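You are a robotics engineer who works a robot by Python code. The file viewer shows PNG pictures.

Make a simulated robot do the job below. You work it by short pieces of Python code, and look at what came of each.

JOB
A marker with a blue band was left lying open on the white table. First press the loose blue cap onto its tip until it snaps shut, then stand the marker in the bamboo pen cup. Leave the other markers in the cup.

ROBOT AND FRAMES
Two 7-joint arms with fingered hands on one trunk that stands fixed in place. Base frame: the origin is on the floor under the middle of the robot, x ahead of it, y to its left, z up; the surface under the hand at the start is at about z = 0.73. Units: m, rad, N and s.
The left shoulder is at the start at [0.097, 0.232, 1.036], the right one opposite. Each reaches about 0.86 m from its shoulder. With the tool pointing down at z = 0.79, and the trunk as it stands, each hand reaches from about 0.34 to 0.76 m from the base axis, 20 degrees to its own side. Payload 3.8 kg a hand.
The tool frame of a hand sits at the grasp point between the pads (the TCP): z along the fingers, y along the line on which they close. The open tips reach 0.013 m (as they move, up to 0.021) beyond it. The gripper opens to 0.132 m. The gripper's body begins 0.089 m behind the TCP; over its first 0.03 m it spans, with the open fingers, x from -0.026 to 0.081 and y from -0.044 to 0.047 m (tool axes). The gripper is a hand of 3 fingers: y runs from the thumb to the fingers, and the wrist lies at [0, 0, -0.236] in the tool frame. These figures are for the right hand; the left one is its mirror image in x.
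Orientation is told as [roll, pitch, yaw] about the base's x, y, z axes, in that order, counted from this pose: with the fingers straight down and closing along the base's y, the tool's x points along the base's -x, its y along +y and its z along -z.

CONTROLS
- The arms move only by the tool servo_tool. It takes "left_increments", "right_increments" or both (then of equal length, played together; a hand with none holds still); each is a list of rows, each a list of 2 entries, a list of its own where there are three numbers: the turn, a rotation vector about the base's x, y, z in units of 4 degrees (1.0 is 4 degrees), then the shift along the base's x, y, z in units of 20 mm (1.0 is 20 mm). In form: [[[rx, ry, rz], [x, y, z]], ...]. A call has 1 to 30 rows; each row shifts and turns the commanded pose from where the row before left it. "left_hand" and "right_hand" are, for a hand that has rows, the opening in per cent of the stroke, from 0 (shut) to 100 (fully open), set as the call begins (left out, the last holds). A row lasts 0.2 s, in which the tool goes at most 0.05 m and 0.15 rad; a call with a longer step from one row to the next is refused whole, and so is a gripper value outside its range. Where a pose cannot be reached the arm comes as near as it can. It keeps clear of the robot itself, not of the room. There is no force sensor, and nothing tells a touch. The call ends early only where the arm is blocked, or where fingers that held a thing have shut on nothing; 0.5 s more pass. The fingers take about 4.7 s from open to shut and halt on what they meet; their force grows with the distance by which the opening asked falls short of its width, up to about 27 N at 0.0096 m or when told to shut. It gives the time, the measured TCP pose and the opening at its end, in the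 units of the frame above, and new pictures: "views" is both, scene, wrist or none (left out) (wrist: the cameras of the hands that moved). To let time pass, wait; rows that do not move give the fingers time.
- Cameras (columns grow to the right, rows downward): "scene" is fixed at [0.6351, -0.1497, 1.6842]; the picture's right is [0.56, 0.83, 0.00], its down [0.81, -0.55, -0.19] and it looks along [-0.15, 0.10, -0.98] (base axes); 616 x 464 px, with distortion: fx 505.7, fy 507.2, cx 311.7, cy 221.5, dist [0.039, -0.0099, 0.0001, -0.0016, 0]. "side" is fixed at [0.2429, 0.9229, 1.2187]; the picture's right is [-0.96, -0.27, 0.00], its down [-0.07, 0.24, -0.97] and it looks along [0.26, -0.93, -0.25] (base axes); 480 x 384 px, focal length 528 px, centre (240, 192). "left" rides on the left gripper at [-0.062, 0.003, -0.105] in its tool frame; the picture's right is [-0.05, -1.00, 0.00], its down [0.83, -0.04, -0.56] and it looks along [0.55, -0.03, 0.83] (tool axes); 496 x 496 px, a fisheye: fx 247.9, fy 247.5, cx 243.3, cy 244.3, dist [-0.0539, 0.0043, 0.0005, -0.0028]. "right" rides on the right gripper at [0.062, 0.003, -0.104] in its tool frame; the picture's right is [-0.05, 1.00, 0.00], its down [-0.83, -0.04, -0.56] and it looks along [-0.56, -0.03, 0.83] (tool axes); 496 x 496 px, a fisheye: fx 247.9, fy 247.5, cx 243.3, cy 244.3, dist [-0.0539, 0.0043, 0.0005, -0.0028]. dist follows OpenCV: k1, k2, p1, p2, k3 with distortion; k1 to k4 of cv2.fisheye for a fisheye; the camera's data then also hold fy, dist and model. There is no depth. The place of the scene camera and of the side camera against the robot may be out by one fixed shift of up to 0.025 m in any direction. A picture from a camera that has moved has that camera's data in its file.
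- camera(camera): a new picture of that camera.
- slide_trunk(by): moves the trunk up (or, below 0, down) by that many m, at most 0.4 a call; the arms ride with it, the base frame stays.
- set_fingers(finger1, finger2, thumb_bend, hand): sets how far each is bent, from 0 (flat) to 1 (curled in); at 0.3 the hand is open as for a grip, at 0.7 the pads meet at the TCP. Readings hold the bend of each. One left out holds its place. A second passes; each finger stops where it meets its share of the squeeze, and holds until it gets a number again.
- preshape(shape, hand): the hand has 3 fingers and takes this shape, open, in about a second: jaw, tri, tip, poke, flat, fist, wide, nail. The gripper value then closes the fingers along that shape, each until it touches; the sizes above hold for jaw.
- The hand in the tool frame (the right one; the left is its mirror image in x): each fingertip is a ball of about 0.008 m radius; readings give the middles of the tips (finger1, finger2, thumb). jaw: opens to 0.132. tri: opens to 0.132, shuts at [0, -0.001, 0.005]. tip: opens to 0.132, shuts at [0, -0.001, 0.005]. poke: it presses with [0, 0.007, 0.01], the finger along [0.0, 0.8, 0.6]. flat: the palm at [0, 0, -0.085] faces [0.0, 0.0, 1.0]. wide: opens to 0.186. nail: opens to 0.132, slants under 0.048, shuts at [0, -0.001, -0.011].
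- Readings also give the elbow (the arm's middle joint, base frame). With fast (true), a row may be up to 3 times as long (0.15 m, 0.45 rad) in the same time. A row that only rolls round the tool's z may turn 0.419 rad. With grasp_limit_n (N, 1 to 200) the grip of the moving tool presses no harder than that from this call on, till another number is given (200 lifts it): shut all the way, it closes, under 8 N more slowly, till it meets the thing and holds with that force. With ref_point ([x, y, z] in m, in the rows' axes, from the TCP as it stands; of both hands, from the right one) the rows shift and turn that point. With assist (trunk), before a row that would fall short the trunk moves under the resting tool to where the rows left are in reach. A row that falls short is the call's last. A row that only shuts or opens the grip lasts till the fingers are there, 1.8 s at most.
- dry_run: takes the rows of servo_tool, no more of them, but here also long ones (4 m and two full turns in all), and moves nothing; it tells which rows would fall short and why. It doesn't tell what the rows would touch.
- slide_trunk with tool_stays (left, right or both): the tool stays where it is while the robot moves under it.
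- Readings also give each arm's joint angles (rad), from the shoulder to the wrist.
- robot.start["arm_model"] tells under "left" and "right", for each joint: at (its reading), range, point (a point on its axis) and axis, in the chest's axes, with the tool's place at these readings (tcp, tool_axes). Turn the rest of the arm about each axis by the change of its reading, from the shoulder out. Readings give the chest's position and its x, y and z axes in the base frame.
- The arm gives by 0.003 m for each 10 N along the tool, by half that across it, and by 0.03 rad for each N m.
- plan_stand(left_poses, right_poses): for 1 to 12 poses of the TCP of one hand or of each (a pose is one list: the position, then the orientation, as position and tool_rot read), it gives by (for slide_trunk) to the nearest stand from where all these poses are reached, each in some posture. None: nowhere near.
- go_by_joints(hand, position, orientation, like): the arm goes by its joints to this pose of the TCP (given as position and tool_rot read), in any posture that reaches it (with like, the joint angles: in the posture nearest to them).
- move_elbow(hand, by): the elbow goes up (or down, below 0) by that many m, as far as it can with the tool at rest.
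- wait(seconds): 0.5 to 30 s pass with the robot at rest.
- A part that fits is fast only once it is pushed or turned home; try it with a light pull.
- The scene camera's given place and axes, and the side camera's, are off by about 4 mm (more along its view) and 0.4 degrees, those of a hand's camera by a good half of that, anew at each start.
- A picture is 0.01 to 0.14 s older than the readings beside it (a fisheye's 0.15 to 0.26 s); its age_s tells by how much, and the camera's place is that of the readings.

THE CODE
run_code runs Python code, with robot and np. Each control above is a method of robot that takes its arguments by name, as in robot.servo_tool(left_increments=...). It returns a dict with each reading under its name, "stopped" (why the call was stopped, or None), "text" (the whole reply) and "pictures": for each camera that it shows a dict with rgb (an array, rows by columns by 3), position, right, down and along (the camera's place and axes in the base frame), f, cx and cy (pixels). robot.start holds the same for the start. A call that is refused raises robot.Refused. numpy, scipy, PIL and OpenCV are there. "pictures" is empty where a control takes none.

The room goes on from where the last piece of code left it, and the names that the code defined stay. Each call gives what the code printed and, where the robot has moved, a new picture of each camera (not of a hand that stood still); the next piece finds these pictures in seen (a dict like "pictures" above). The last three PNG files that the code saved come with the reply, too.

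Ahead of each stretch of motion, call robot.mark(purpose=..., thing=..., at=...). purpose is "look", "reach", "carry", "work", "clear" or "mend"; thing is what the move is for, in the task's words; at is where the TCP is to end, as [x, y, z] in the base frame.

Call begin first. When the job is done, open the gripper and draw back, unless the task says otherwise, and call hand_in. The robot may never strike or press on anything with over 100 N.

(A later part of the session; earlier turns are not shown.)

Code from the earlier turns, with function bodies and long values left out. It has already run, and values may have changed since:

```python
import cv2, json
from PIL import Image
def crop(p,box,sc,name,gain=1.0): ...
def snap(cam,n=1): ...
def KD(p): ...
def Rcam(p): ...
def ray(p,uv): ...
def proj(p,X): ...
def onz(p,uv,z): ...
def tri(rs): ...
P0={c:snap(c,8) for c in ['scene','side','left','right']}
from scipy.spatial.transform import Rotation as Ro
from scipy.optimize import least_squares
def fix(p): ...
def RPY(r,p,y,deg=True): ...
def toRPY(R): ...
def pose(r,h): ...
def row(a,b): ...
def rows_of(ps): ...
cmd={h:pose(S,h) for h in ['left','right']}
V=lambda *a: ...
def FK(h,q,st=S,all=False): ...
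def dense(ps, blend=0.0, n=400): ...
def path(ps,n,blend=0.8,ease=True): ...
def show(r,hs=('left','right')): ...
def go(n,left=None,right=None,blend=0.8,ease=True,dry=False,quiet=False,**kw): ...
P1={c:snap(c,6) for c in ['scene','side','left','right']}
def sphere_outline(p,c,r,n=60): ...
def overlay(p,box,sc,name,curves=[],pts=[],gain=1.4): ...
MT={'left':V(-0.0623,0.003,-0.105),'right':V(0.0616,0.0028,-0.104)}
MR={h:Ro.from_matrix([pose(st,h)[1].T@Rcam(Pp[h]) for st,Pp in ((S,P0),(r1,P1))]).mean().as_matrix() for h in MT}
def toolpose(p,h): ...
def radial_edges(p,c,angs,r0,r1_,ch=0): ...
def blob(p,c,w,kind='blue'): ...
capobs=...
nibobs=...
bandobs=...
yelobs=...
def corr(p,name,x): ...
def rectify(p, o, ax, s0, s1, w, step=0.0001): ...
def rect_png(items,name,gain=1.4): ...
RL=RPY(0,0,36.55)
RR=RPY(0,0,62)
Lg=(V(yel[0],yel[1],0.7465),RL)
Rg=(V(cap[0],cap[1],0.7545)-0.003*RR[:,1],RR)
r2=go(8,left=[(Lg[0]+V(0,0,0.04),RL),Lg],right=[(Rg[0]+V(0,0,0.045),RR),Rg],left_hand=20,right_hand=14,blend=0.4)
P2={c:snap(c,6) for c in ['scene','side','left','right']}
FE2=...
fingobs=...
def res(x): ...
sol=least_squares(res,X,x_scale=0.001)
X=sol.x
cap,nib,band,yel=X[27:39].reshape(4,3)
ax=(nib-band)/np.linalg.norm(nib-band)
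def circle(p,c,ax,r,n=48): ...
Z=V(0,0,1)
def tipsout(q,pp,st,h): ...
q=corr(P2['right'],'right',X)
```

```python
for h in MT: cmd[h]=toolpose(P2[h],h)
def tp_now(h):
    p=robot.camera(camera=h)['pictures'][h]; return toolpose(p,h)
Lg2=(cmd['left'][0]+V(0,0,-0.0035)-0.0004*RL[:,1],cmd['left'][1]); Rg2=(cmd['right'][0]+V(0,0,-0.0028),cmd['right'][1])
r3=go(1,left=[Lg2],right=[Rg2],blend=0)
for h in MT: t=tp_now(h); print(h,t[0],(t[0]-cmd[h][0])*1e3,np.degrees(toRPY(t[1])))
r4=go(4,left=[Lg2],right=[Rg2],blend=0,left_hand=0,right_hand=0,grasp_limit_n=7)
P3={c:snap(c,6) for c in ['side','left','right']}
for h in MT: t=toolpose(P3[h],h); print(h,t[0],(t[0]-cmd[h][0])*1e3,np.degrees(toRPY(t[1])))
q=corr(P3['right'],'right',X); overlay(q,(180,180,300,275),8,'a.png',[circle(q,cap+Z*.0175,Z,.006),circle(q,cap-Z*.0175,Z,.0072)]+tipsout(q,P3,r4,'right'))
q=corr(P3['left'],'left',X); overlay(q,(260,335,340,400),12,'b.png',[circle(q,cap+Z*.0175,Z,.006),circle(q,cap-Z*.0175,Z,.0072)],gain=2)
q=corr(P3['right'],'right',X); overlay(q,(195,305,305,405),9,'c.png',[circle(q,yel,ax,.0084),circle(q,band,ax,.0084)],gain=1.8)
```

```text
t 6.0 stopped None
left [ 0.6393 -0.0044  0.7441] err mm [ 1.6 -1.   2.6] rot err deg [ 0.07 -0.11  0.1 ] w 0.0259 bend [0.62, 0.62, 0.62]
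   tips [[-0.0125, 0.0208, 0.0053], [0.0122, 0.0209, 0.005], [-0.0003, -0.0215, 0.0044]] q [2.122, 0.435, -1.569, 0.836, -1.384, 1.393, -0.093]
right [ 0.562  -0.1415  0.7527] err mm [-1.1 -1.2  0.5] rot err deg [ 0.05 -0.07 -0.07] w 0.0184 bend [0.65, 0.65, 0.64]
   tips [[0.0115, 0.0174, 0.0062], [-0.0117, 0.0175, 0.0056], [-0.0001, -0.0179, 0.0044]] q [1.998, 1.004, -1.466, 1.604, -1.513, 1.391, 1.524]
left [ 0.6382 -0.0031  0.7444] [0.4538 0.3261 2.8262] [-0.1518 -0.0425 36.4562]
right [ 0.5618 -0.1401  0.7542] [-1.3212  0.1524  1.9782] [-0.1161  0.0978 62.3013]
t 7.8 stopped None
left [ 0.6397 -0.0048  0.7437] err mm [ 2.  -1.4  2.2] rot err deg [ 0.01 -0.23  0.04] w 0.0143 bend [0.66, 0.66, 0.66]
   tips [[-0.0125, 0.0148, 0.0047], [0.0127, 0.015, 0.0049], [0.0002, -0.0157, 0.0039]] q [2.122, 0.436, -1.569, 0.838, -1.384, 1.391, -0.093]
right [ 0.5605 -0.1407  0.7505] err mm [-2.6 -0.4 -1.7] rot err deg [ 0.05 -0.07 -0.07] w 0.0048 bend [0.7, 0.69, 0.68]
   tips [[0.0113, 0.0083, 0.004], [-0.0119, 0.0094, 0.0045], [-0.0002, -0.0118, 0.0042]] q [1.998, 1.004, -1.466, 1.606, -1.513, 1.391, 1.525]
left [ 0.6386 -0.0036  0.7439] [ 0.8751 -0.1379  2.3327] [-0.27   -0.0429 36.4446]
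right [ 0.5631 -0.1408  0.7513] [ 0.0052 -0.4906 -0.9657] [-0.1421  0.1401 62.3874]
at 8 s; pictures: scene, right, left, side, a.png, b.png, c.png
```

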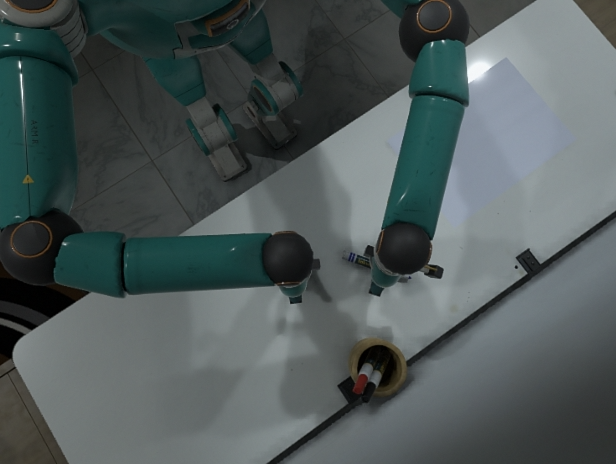

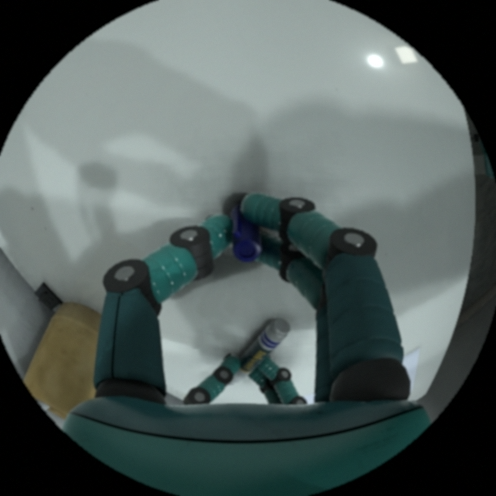

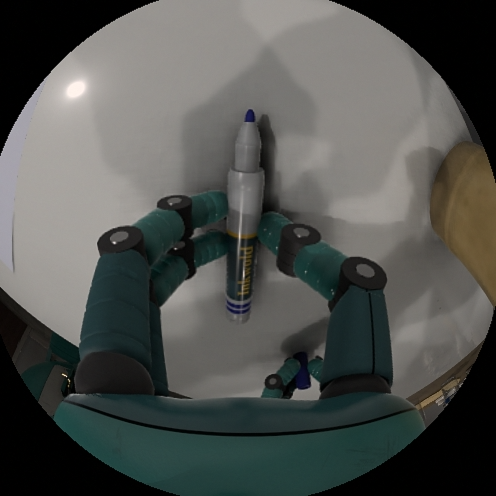

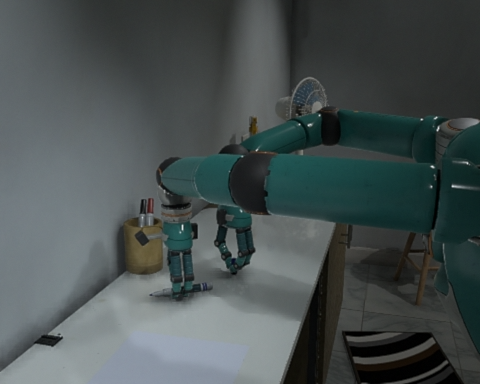

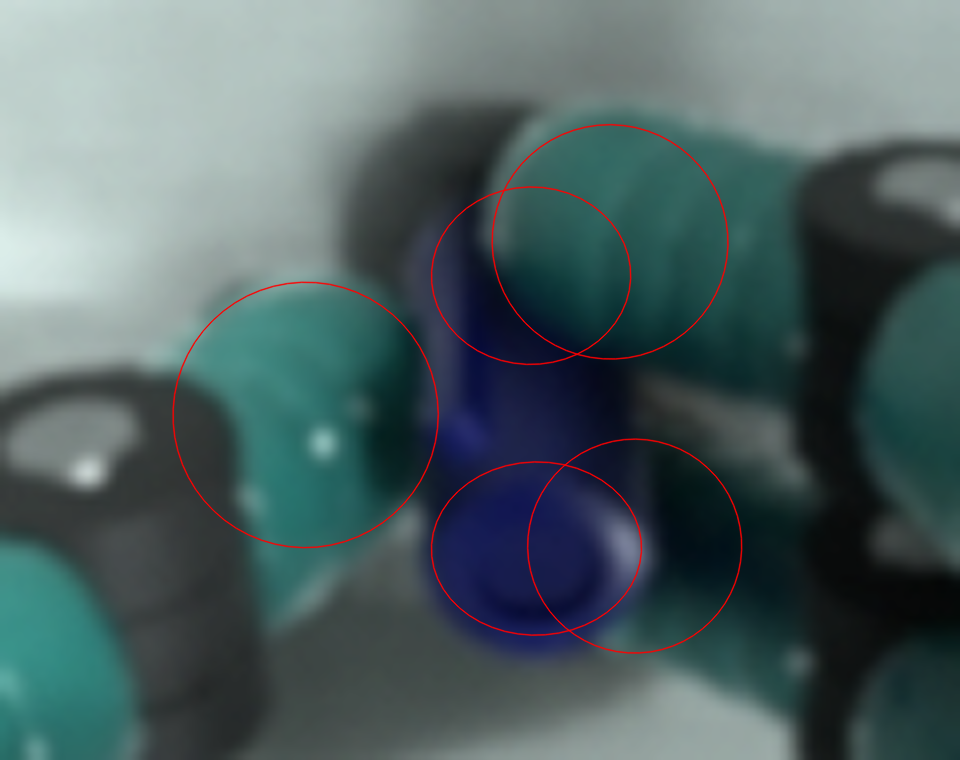

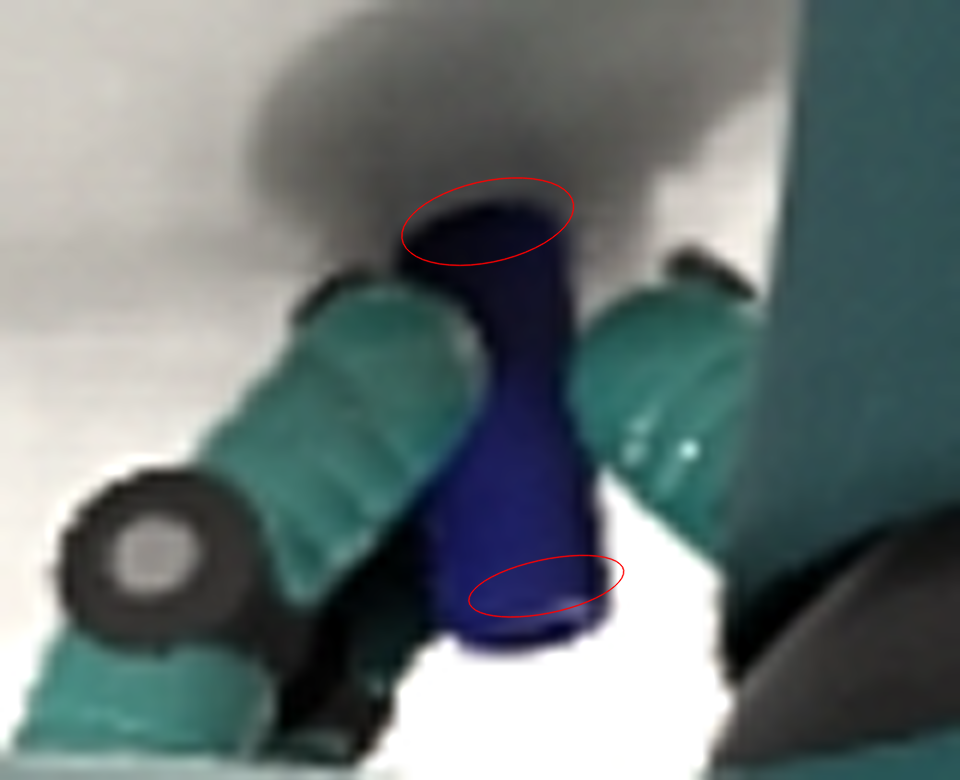

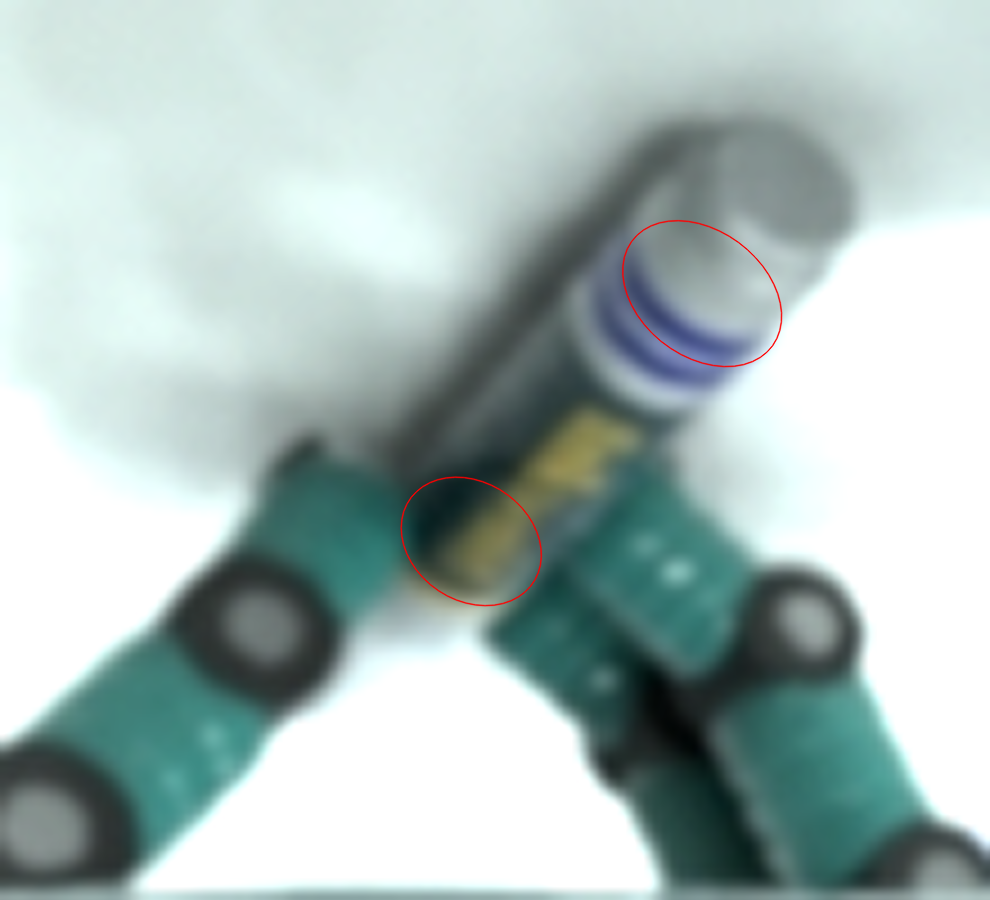

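```python
r5=go(2,left=[Lg2],right=[Rg2],blend=0,left_hand=0,right_hand=0,grasp_limit_n=18)
P4={c:snap(c,6) for c in ['side','left','right']}
crop(P4['right'],(150,180,330,300),6,'a.png',1.5)
crop(P4['left'],(260,335,340,400),12,'b.png',2)
crop(P4['right'],(195,305,305,405),9,'c.png',1.8)
```

```text
t 8.7 stopped None
left [ 0.6395 -0.0045  0.7436] err mm [ 1.8 -1.1  2.1] rot err deg [ 0.07 -0.11  0.1 ] w 0.0134 bend [0.66, 0.66, 0.66]
   tips [[-0.0122, 0.0145, 0.0047], [0.0124, 0.0135, 0.0058], [0.0002, -0.0142, 0.0042]] q [2.122, 0.435, -1.569, 0.836, -1.384, 1.391, -0.093]
right [ 0.5604 -0.1407  0.7506] err mm [-2.7 -0.4 -1.6] rot err deg [ 0.05 -0.07 -0.07] w 0.0036 bend [0.7, 0.7, 0.69]
   tips [[0.0115, 0.0066, 0.005], [-0.0118, 0.0081, 0.0048], [-0.0005, -0.01, 0.0025]] q [1.998, 1.004, -1.466, 1.606, -1.513, 1.391, 1.525]
at 9 s; pictures: scene, side, a.png, b.png, c.png
```

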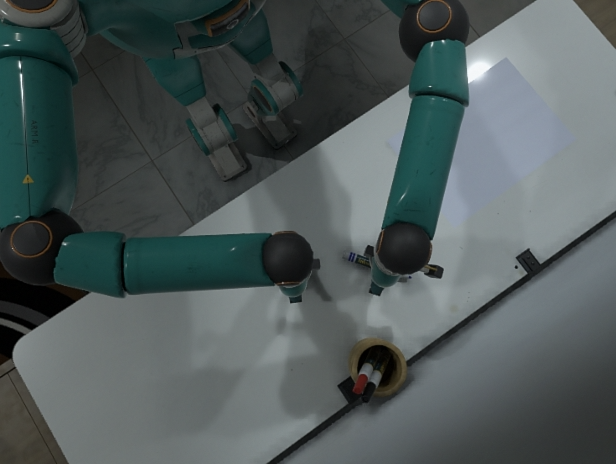

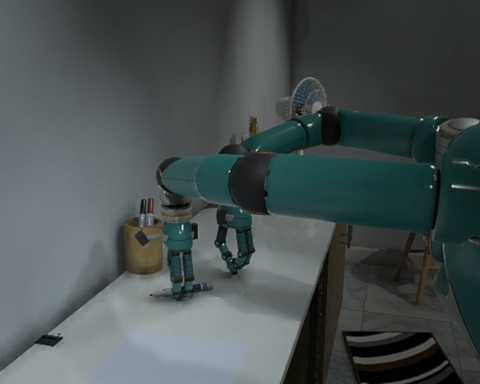

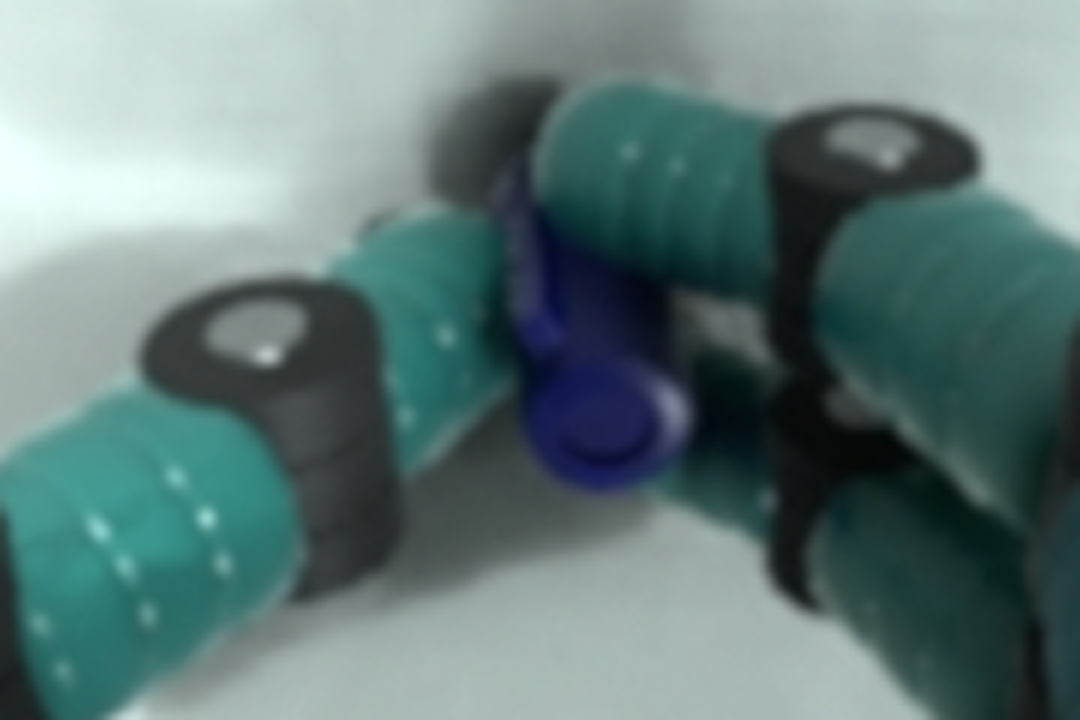

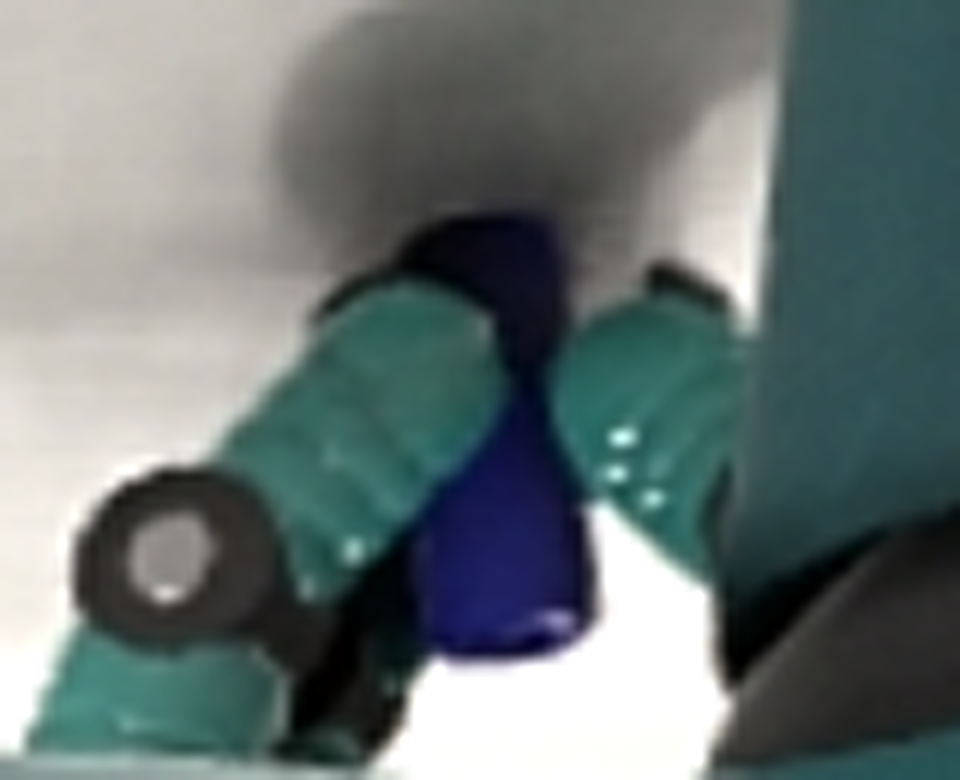

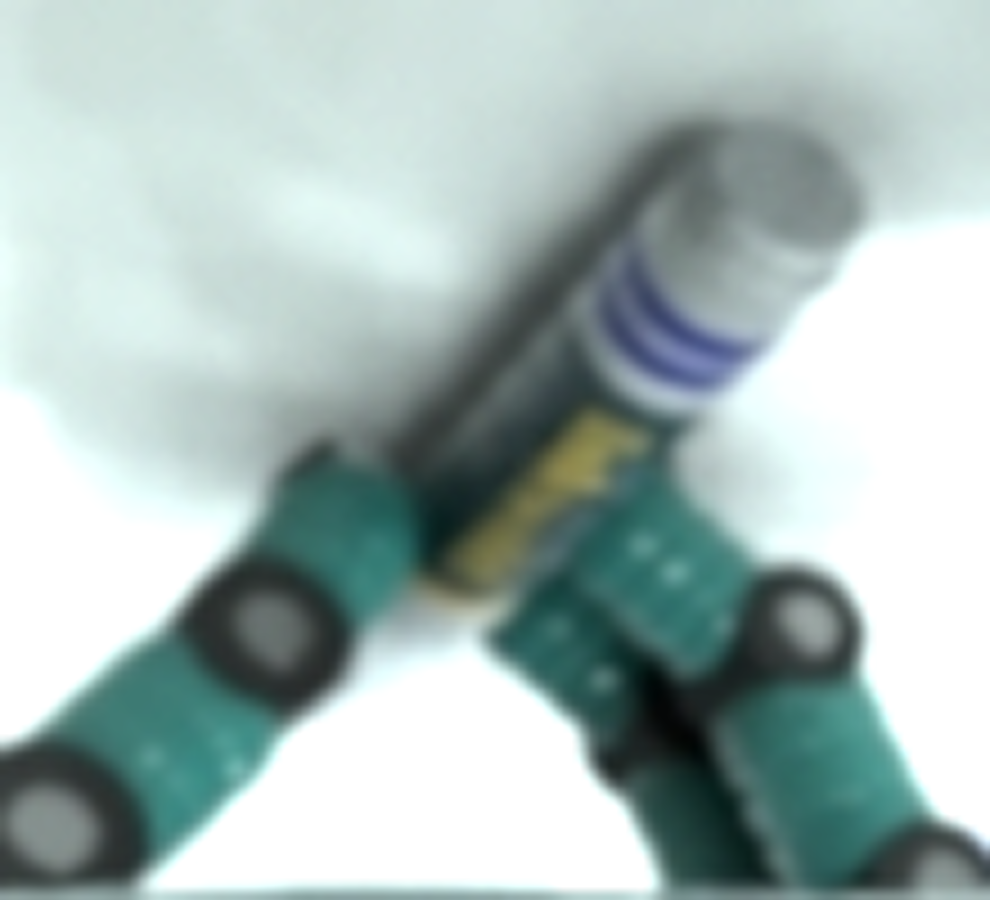

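```python
def camtool(h):
    # corrected camera model in the tool frame (free of pose noise)
    p=dict(P4[h]); p['position']=MT[h]; p['right'],p['down'],p['along']=MR[h].T; return corr(p,h,X)
CT={h:camtool(h) for h in MT}
print('cap top in tool, before',onz(CT['right'],(246.5,242),-0.0095),'now',onz(CT['right'],(250.7,249.5),-0.0148))
for Pp in (P2,P3,P4): print('nib',blob(Pp['left'],(250,116),9),onz(CT['left'],blob(Pp['left'],(250,116),9),0.0055))
q=dict(CT['left']); q['rgbf']=P4['left']['rgbf']; q2=dict(CT['left']); q2['rgbf']=P2['left']['rgbf']
rect_png([rectify(q2,V(-0.0011,0,0.0066),V(-1,0,0),-0.075,0.068,0.014),rectify(q,V(-0.001,0,0.004),V(-1,0,0),-0.075,0.068,0.014)],'a.png')
cmd['left']=(V(0.6385,-0.0036,0.7420),RPY(0,0,36.5)); cmd['right']=(V(0.5623,-0.1405,0.7520),RPY(0,0,62.3))
RLa=RPY(0,-90,-75); A=V(0.545,-0.075,0.8045)
Lw=[(cmd['left'][0]+V(0,0,0.045),cmd['left'][1]),(A+V(0,0,0.025),RLa),(A,RLa)]
capax_t=V(0,-0.087,1);capax_t/=np.linalg.norm(capax_t)
def align(R,a_t,target):
    a=R@a_t; v=np.cross(a,target); return Ro.from_rotvec(v/np.linalg.norm(v)*np.arcsin(np.linalg.norm(v))).as_matrix()@R
RRa=align(RPY(0,0,15),capax_t,-Z); R15=RPY(0,0,15)
nibend=A+RLa@V(-0.0615,0,0.004)
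Rpre=nibend+V(0,0,0.016)-RRa@V(0,0.0025,0.020)-0.025*R15[:,0]-0.04*R15[:,1]
Rw=[(cmd['right'][0]+V(0,0,0.04),cmd['right'][1]),(V(0.57,-0.14,0.885),RRa),(Rpre,RRa)]
print(nibend,Rpre)
n=28
go(n,left=Lw,right=Rw,dry=True)
for a,b in zip(path([cmd['left']]+Lw,n),path([cmd['right']]+Rw,n)):
    mk=np.array([a[0]+a[1]@V(s,0,.004) for s in np.linspace(-.062,.07,12)]+[a[0]+a[1]@V(-.07,0,-.1)])
    rp=np.array([b[0]+b[1]@V(*t) for t in [(0,0,.02),(.012,.01,.005),(-.012,.01,.005),(.012,.028,-.012),(-.012,.028,-.012),(.012,.045,-.04),(-.012,.045,-.04)]])
    print(a[0],'rear z %.3f'%mk[11,2],'mindist %.3f'%np.linalg.norm(mk[:,None]-rp[None],axis=2).min())
```

```text
cap top in tool, before [ 0.0013  0.0031 -0.0095] now [ 0.0006  0.0049 -0.0148]
nib [251.6919 115.0834] [-0.0577 -0.0006  0.0055]
nib [249.7896 116.1307] [-0.0571  0.0002  0.0055]
nib [249.1081 116.1232] [-0.0571  0.0005  0.0055]
[ 0.546  -0.0789  0.866 ] [ 0.5816 -0.1151  0.9017]
left_increments max rot 0.12910930168895643 max shift 0.012751284737013605
right_increments max rot 0.053330396527155 max shift 0.008422810931942136
every row is in reach
left fingertips at the last pose, as now bent (base frame): [[0.561, -0.076, 0.818], [0.561, -0.076, 0.794], [0.533, -0.083, 0.806]]
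right fingertips at the last pose, as now bent (base frame): [[0.568, -0.112, 0.897], [0.591, -0.105, 0.897], [0.584, -0.125, 0.898]]
[ 0.6385 -0.0036  0.742 ] rear z 0.738 mindist 0.084
[ 0.6385 -0.0036  0.7446] rear z 0.741 mindist 0.084
[ 0.6385 -0.0036  0.7522] rear z 0.748 mindist 0.083
[ 0.6385 -0.0036  0.765 ] rear z 0.761 mindist 0.083
[ 0.6375 -0.0043  0.7755] rear z 0.771 mindist 0.082
[ 0.6359 -0.0056  0.7856] rear z 0.780 mindist 0.080
[ 0.6328 -0.008   0.7896] rear z 0.781 mindist 0.079
[ 0.6288 -0.011   0.7914] rear z 0.779 mindist 0.080
[ 0.6241 -0.0146  0.7935] rear z 0.777 mindist 0.082
[ 0.6189 -0.0185  0.7959] rear z 0.775 mindist 0.085
[ 0.6137 -0.0225  0.7983] rear z 0.772 mindist 0.089
[ 0.6085 -0.0265  0.8006] rear z 0.769 mindist 0.094
[ 0.6034 -0.0304  0.803 ] rear z 0.766 mindist 0.095
[ 0.5982 -0.0344  0.8053] rear z 0.764 mindist 0.095
[ 0.593  -0.0384  0.8077] rear z 0.761 mindist 0.092
[ 0.5878 -0.0423  0.8101] rear z 0.759 mindist 0.087
[ 0.5826 -0.0463  0.8124] rear z 0.757 mindist 0.080
[ 0.5774 -0.0503  0.8148] rear z 0.756 mindist 0.072
[ 0.5722 -0.0543  0.8171] rear z 0.755 mindist 0.062
[ 0.567  -0.0582  0.8195] rear z 0.754 mindist 0.052
[ 0.5618 -0.0622  0.8219] rear z 0.755 mindist 0.043
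[ 0.5571 -0.0657  0.824 ] rear z 0.755 mindist 0.037
[ 0.5531 -0.0688  0.8258] rear z 0.756 mindist 0.035
[ 0.5497 -0.0714  0.8274] rear z 0.757 mindist 0.036
[ 0.5473 -0.0732  0.825 ] rear z 0.755 mindist 0.035
[ 0.5456 -0.0745  0.8222] rear z 0.752 mindist 0.036
[ 0.545  -0.075   0.8147] rear z 0.745 mindist 0.042
[ 0.545  -0.075   0.8071] rear z 0.737 mindist 0.046
[ 0.545  -0.075   0.8045] rear z 0.734 mindist 0.048
at 9 s; pictures: scene, side, a.png
```

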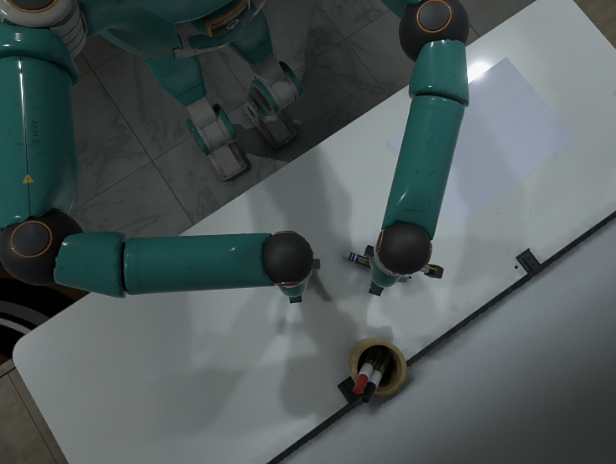

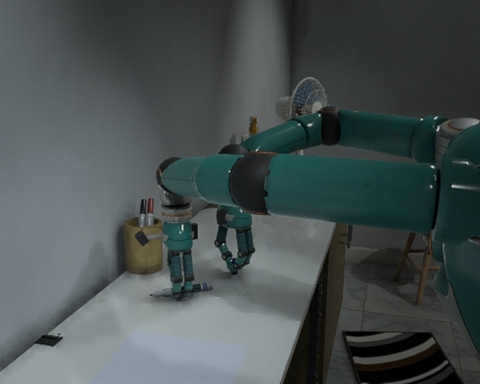

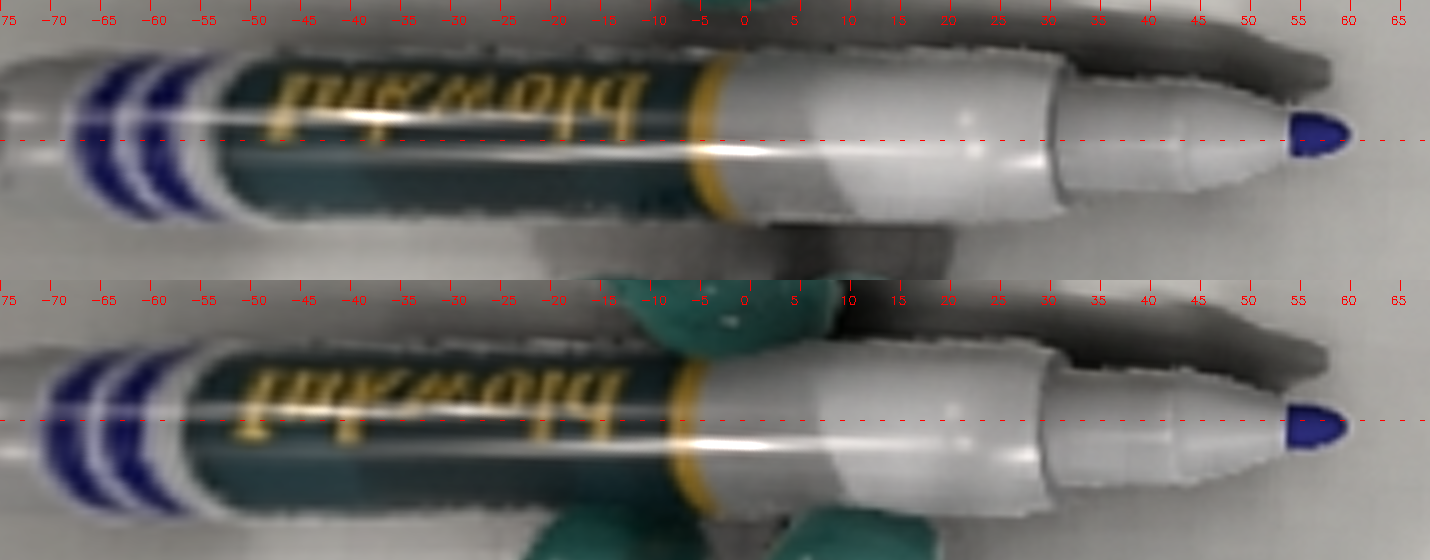

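```python
A=V(0.545,-0.075,0.8025)
Lw=[(cmd['left'][0]+V(0,0,0.045),cmd['left'][1]),(A+V(0,0,0.025),RLa),(A,RLa)]
Rw=[(cmd['right'][0]+V(0,0,0.04),cmd['right'][1]),(V(0.572,-0.135,0.875),RRa),(Rpre+V(0,0,-0.005),RRa)]
robot.mark(purpose='carry',thing='marker tip-up, and the blue cap to its tip',at=[float(v) for v in A])
r6=go(28,left=Lw,right=Rw)
print(r6['text'])
P5={c:snap(c,6) for c in ['scene','side','left','right']}
for h in MT: t=toolpose(P5[h],h); print(h,t[0],(t[0]-cmd[h][0])*1e3)
crop(P5['left'],(130,10,330,200),5,'a.png',1.6)
crop(P5['right'],(200,120,360,280),7,'b.png',1.5)
crop(P5['side'],(180,150,300,300),7,'c.png',1.8)
```

```text
t 14.6 stopped None
left [ 0.5455 -0.0761  0.8036] err mm [ 0.5 -1.1  1.1] rot err deg [-0.19 -0.1  -0.3 ] w 0.0134 bend [0.66, 0.66, 0.66]
   tips [[-0.0122, 0.0145, 0.0047], [0.0124, 0.0135, 0.0058], [0.0002, -0.0142, 0.0042]] q [1.417, 0.911, -1.22, 1.709, -2.644, -0.293, -0.956]
right [ 0.5828 -0.1148  0.8947] err mm [ 1.2  0.3 -2. ] rot err deg [-0.04 -0.01  0.01] w 0.0035 bend [0.7, 0.7, 0.69]
   tips [[0.0115, 0.0066, 0.005], [-0.0118, 0.0081, 0.0048], [-0.0005, -0.01, 0.0025]] q [2.232, 0.986, -1.396, 1.426, -1.278, 1.583, 2.251]
time_s: 14.6
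left_position: [0.5455, -0.0761, 0.8036]
left_tool_rot: [2.93, -1.567, 2.039]
left_grip_width: 0.0134
left_shape: jaw
left_bend: [0.66, 0.66, 0.66]
left_fingertips: [[-0.0122, 0.0145, 0.0047], [0.0124, 0.0135, 0.0058], [0.0002, -0.0142, 0.0042]]
left_joint angles: [1.417, 0.911, -1.22, 1.709, -2.644, -0.293, -0.956]
left_elbow: [0.3413, 0.4023, 0.8807]
right_position: [0.5828, -0.1148, 0.8947]
right_tool_rot: [0.086, 0.0, 0.262]
right_grip_width: 0.0035
right_shape: jaw
right_bend: [0.7, 0.7, 0.69]
right_fingertips: [[0.0115, 0.0066, 0.005], [-0.0118, 0.0081, 0.0048], [-0.0005, -0.01, 0.0025]]
right_joint angles: [2.232, 0.986, -1.396, 1.426, -1.278, 1.583, 2.251]
right_elbow: [0.3896, -0.3548, 1.104]
left joints allow a turn about the tool's z of: [2.094, -4.538]
right joints allow a turn about the tool's z of: [0.698, -5.236]
trunk travel left (down, up): [-0.321, 0.161]
chest position: [0.0521, 0.0006, 1.0215]
chest axes: [[0.8553, 0.0, -0.5181], [0.0, 1.0, 0.0], [0.5181, 0.0, 0.8553]]
left [ 0.5463 -0.0754  0.804 ] [ 1.2868 -0.3517  1.5034]
right [ 0.5819 -0.1138  0.8963] [ 0.3168  1.2742 -0.4101]
at 15 s; pictures: scene, right, left, side, a.png, b.png, c.png
```

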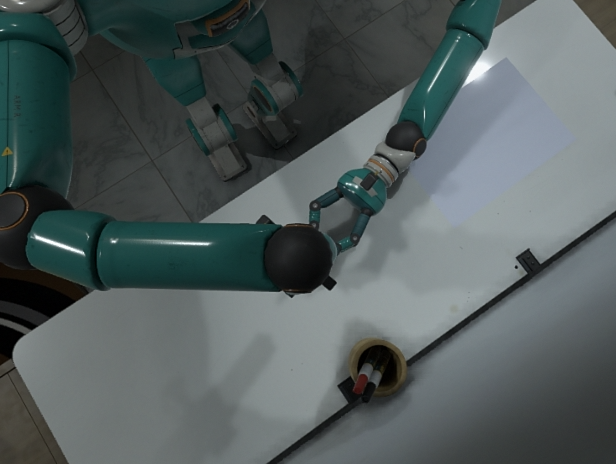

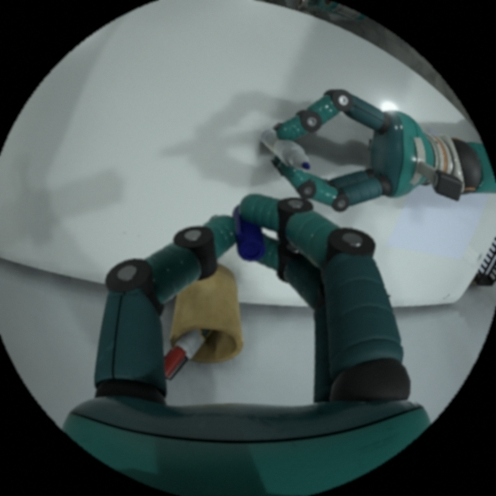

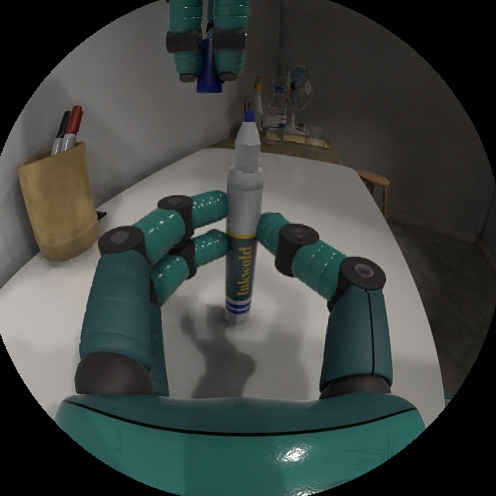

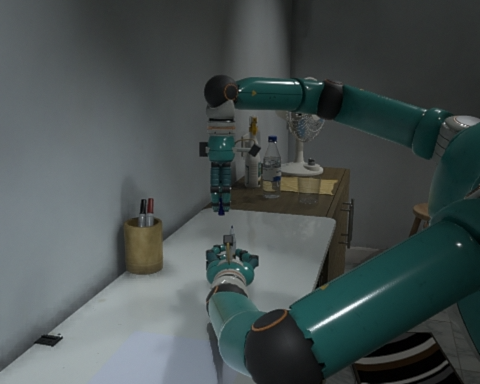

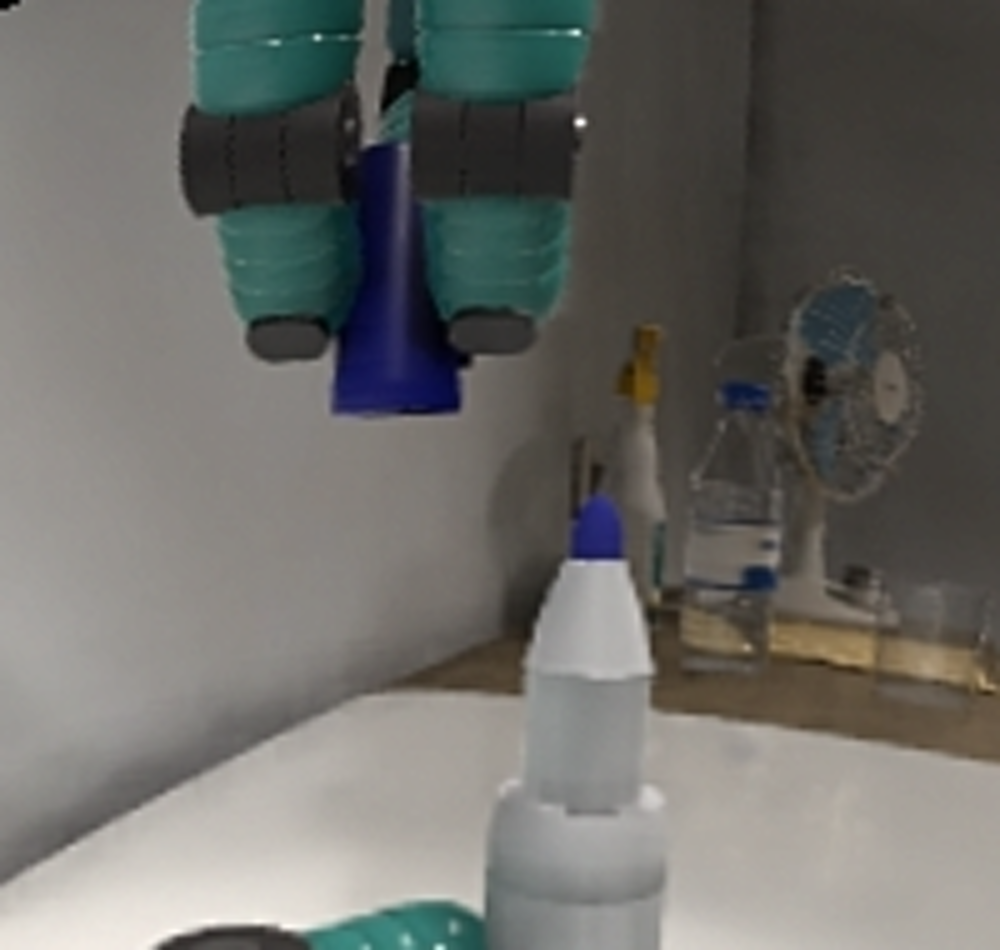

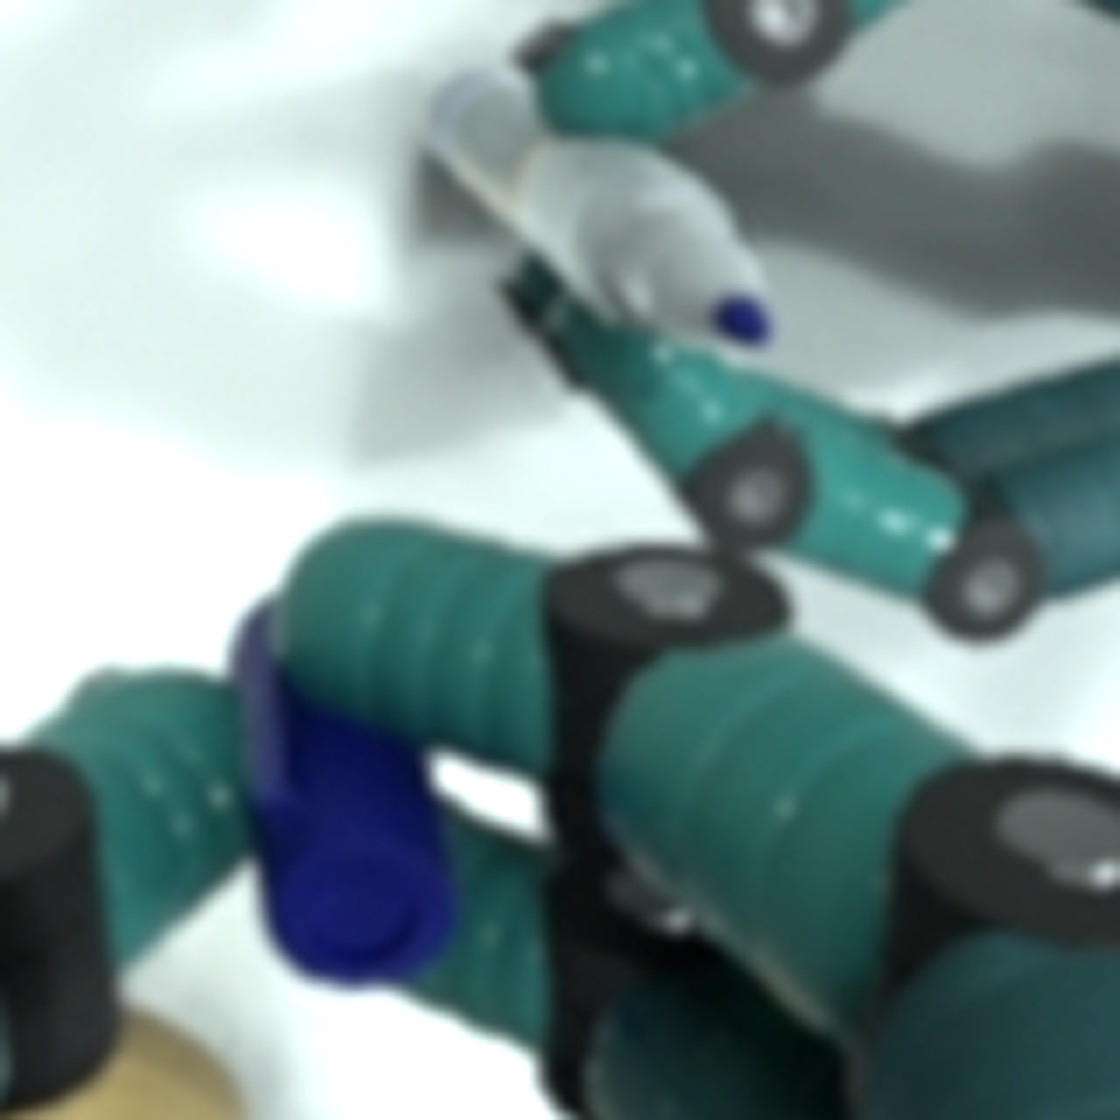

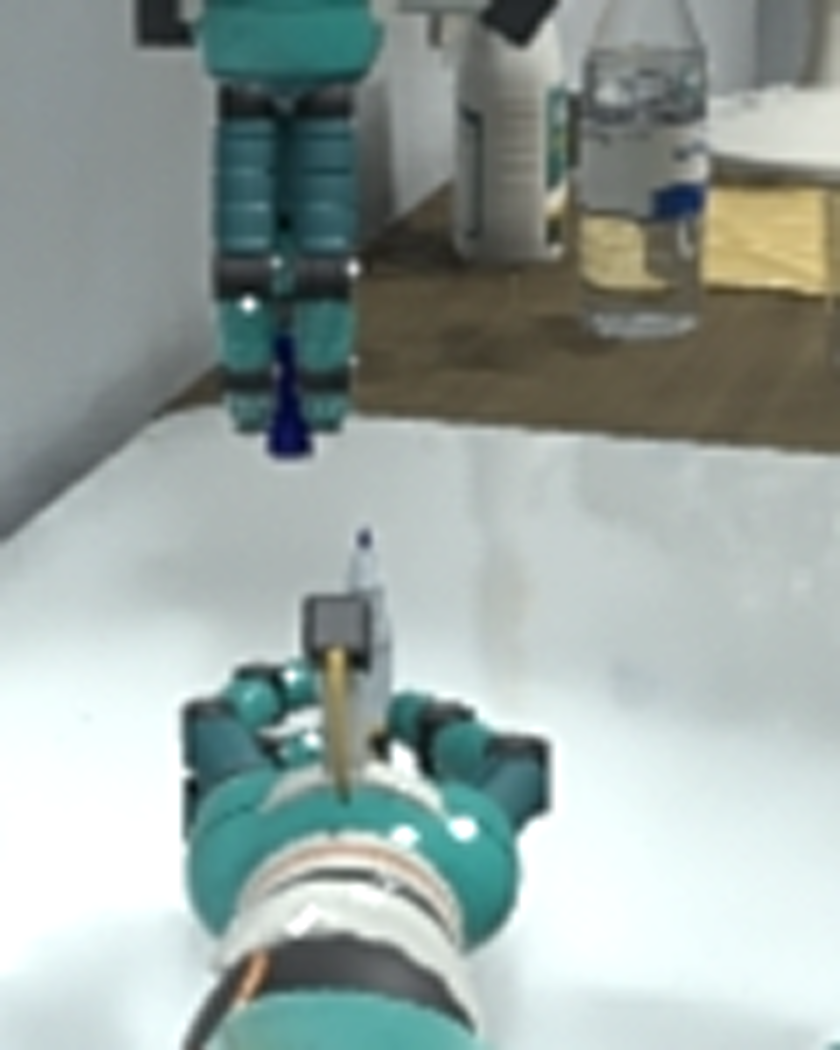

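```python
def camat(h,tp,pic):
    q=dict(CT[h]); q['position']=tp[0]+tp[1]@CT[h]['position']; q['right'],q['down'],q['along']=(tp[1]@Rcam(CT[h])).T
    q['rgb']=pic['rgb']; q['rgbf']=pic['rgbf']; return q
def best(r,Pp,h):
    ps=[pose(r,h),toolpose(Pp[h],h)]
    return np.mean([p[0] for p in ps],0),Ro.from_matrix([p[1] for p in ps]).mean().as_matrix()
T5={h:best(r6,P5,h) for h in MT}
cl,cr=camat('left',T5['left'],P5['left']),camat('right',T5['right'],P5['right'])
N5,e=tri([ray(cl,(249.1,116.1)),ray(cr,(305.6,165.2))]); print('nib',N5,e,T5['left'][1].T@(N5-T5['left'][0]))
def on_plane(p,uv,o,n):
    a,d=ray(p,uv); return a+d*((o-a)@n)/(d@n)
fw=RLa[:,2]; lat=RLa[:,1]
top0=T5['right'][0]+T5['right'][1]@V(0.0006,0.0051,-0.0148)
M5=on_plane(cl,(208.7,91.5),top0,fw); print('top guess',top0,'mouth',M5,T5['right'][1].T@(M5-T5['right'][0]))
print('top edge z',on_plane(cl,(206,38.1),top0-0.0055*fw,fw), 'mouth width',np.linalg.norm(on_plane(cl,(195.9,91),top0,fw)-on_plane(cl,(221.5,91),top0,fw)))
for z in (0.910,0.911,0.912): 
    t=onz(cr,(251.2,249.8),z); print(t,(t-M5)@lat,(t-M5)@fw)
rect_png([rectify(cl,M5,Z,-0.02,0.055,0.014,0.00007),rectify(cr,M5,Z,-0.02,0.055,0.014,0.00007)],'a.png',1.8)
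rect_png([rectify(cl,N5,Z,-0.15,0.015,0.014,0.00012),rectify(cr,N5,Z,-0.15,0.015,0.014,0.00012)],'b.png',1.2)
overlay(cr,(250,120,320,180),15,'c.png',[circle(cr,N5-Z*s,Z,r) for s,r in ((0,.002),(0.013,.0058),(0.026,.0078),(0.057,.0084),(0.1105,.0084),(0.126,.008))],gain=1.2)
```

```text
nib [ 0.5472 -0.0782  0.8611] [np.float64(9.530061371545263e-05), np.float64(9.530061371568275e-05)] [-0.0573  0.0007  0.0029]
top guess [ 0.5808 -0.1108  0.9107] mouth [ 0.58   -0.111   0.8742] [0.0014 0.002  0.0216]
top edge z [ 0.581  -0.105   0.9099] mouth width 0.015308005447026738
[ 0.5814 -0.1105  0.91  ] 0.0014264136897576818 -6.177648763076762e-05
[ 0.5808 -0.1108  0.911 ] 0.0007265881249625453 2.8316227542563118e-05
[ 0.5801 -0.1111  0.912 ] 2.6762560167301774e-05 0.00011840894271586514
at 15 s; pictures: a.png, b.png, c.png
```

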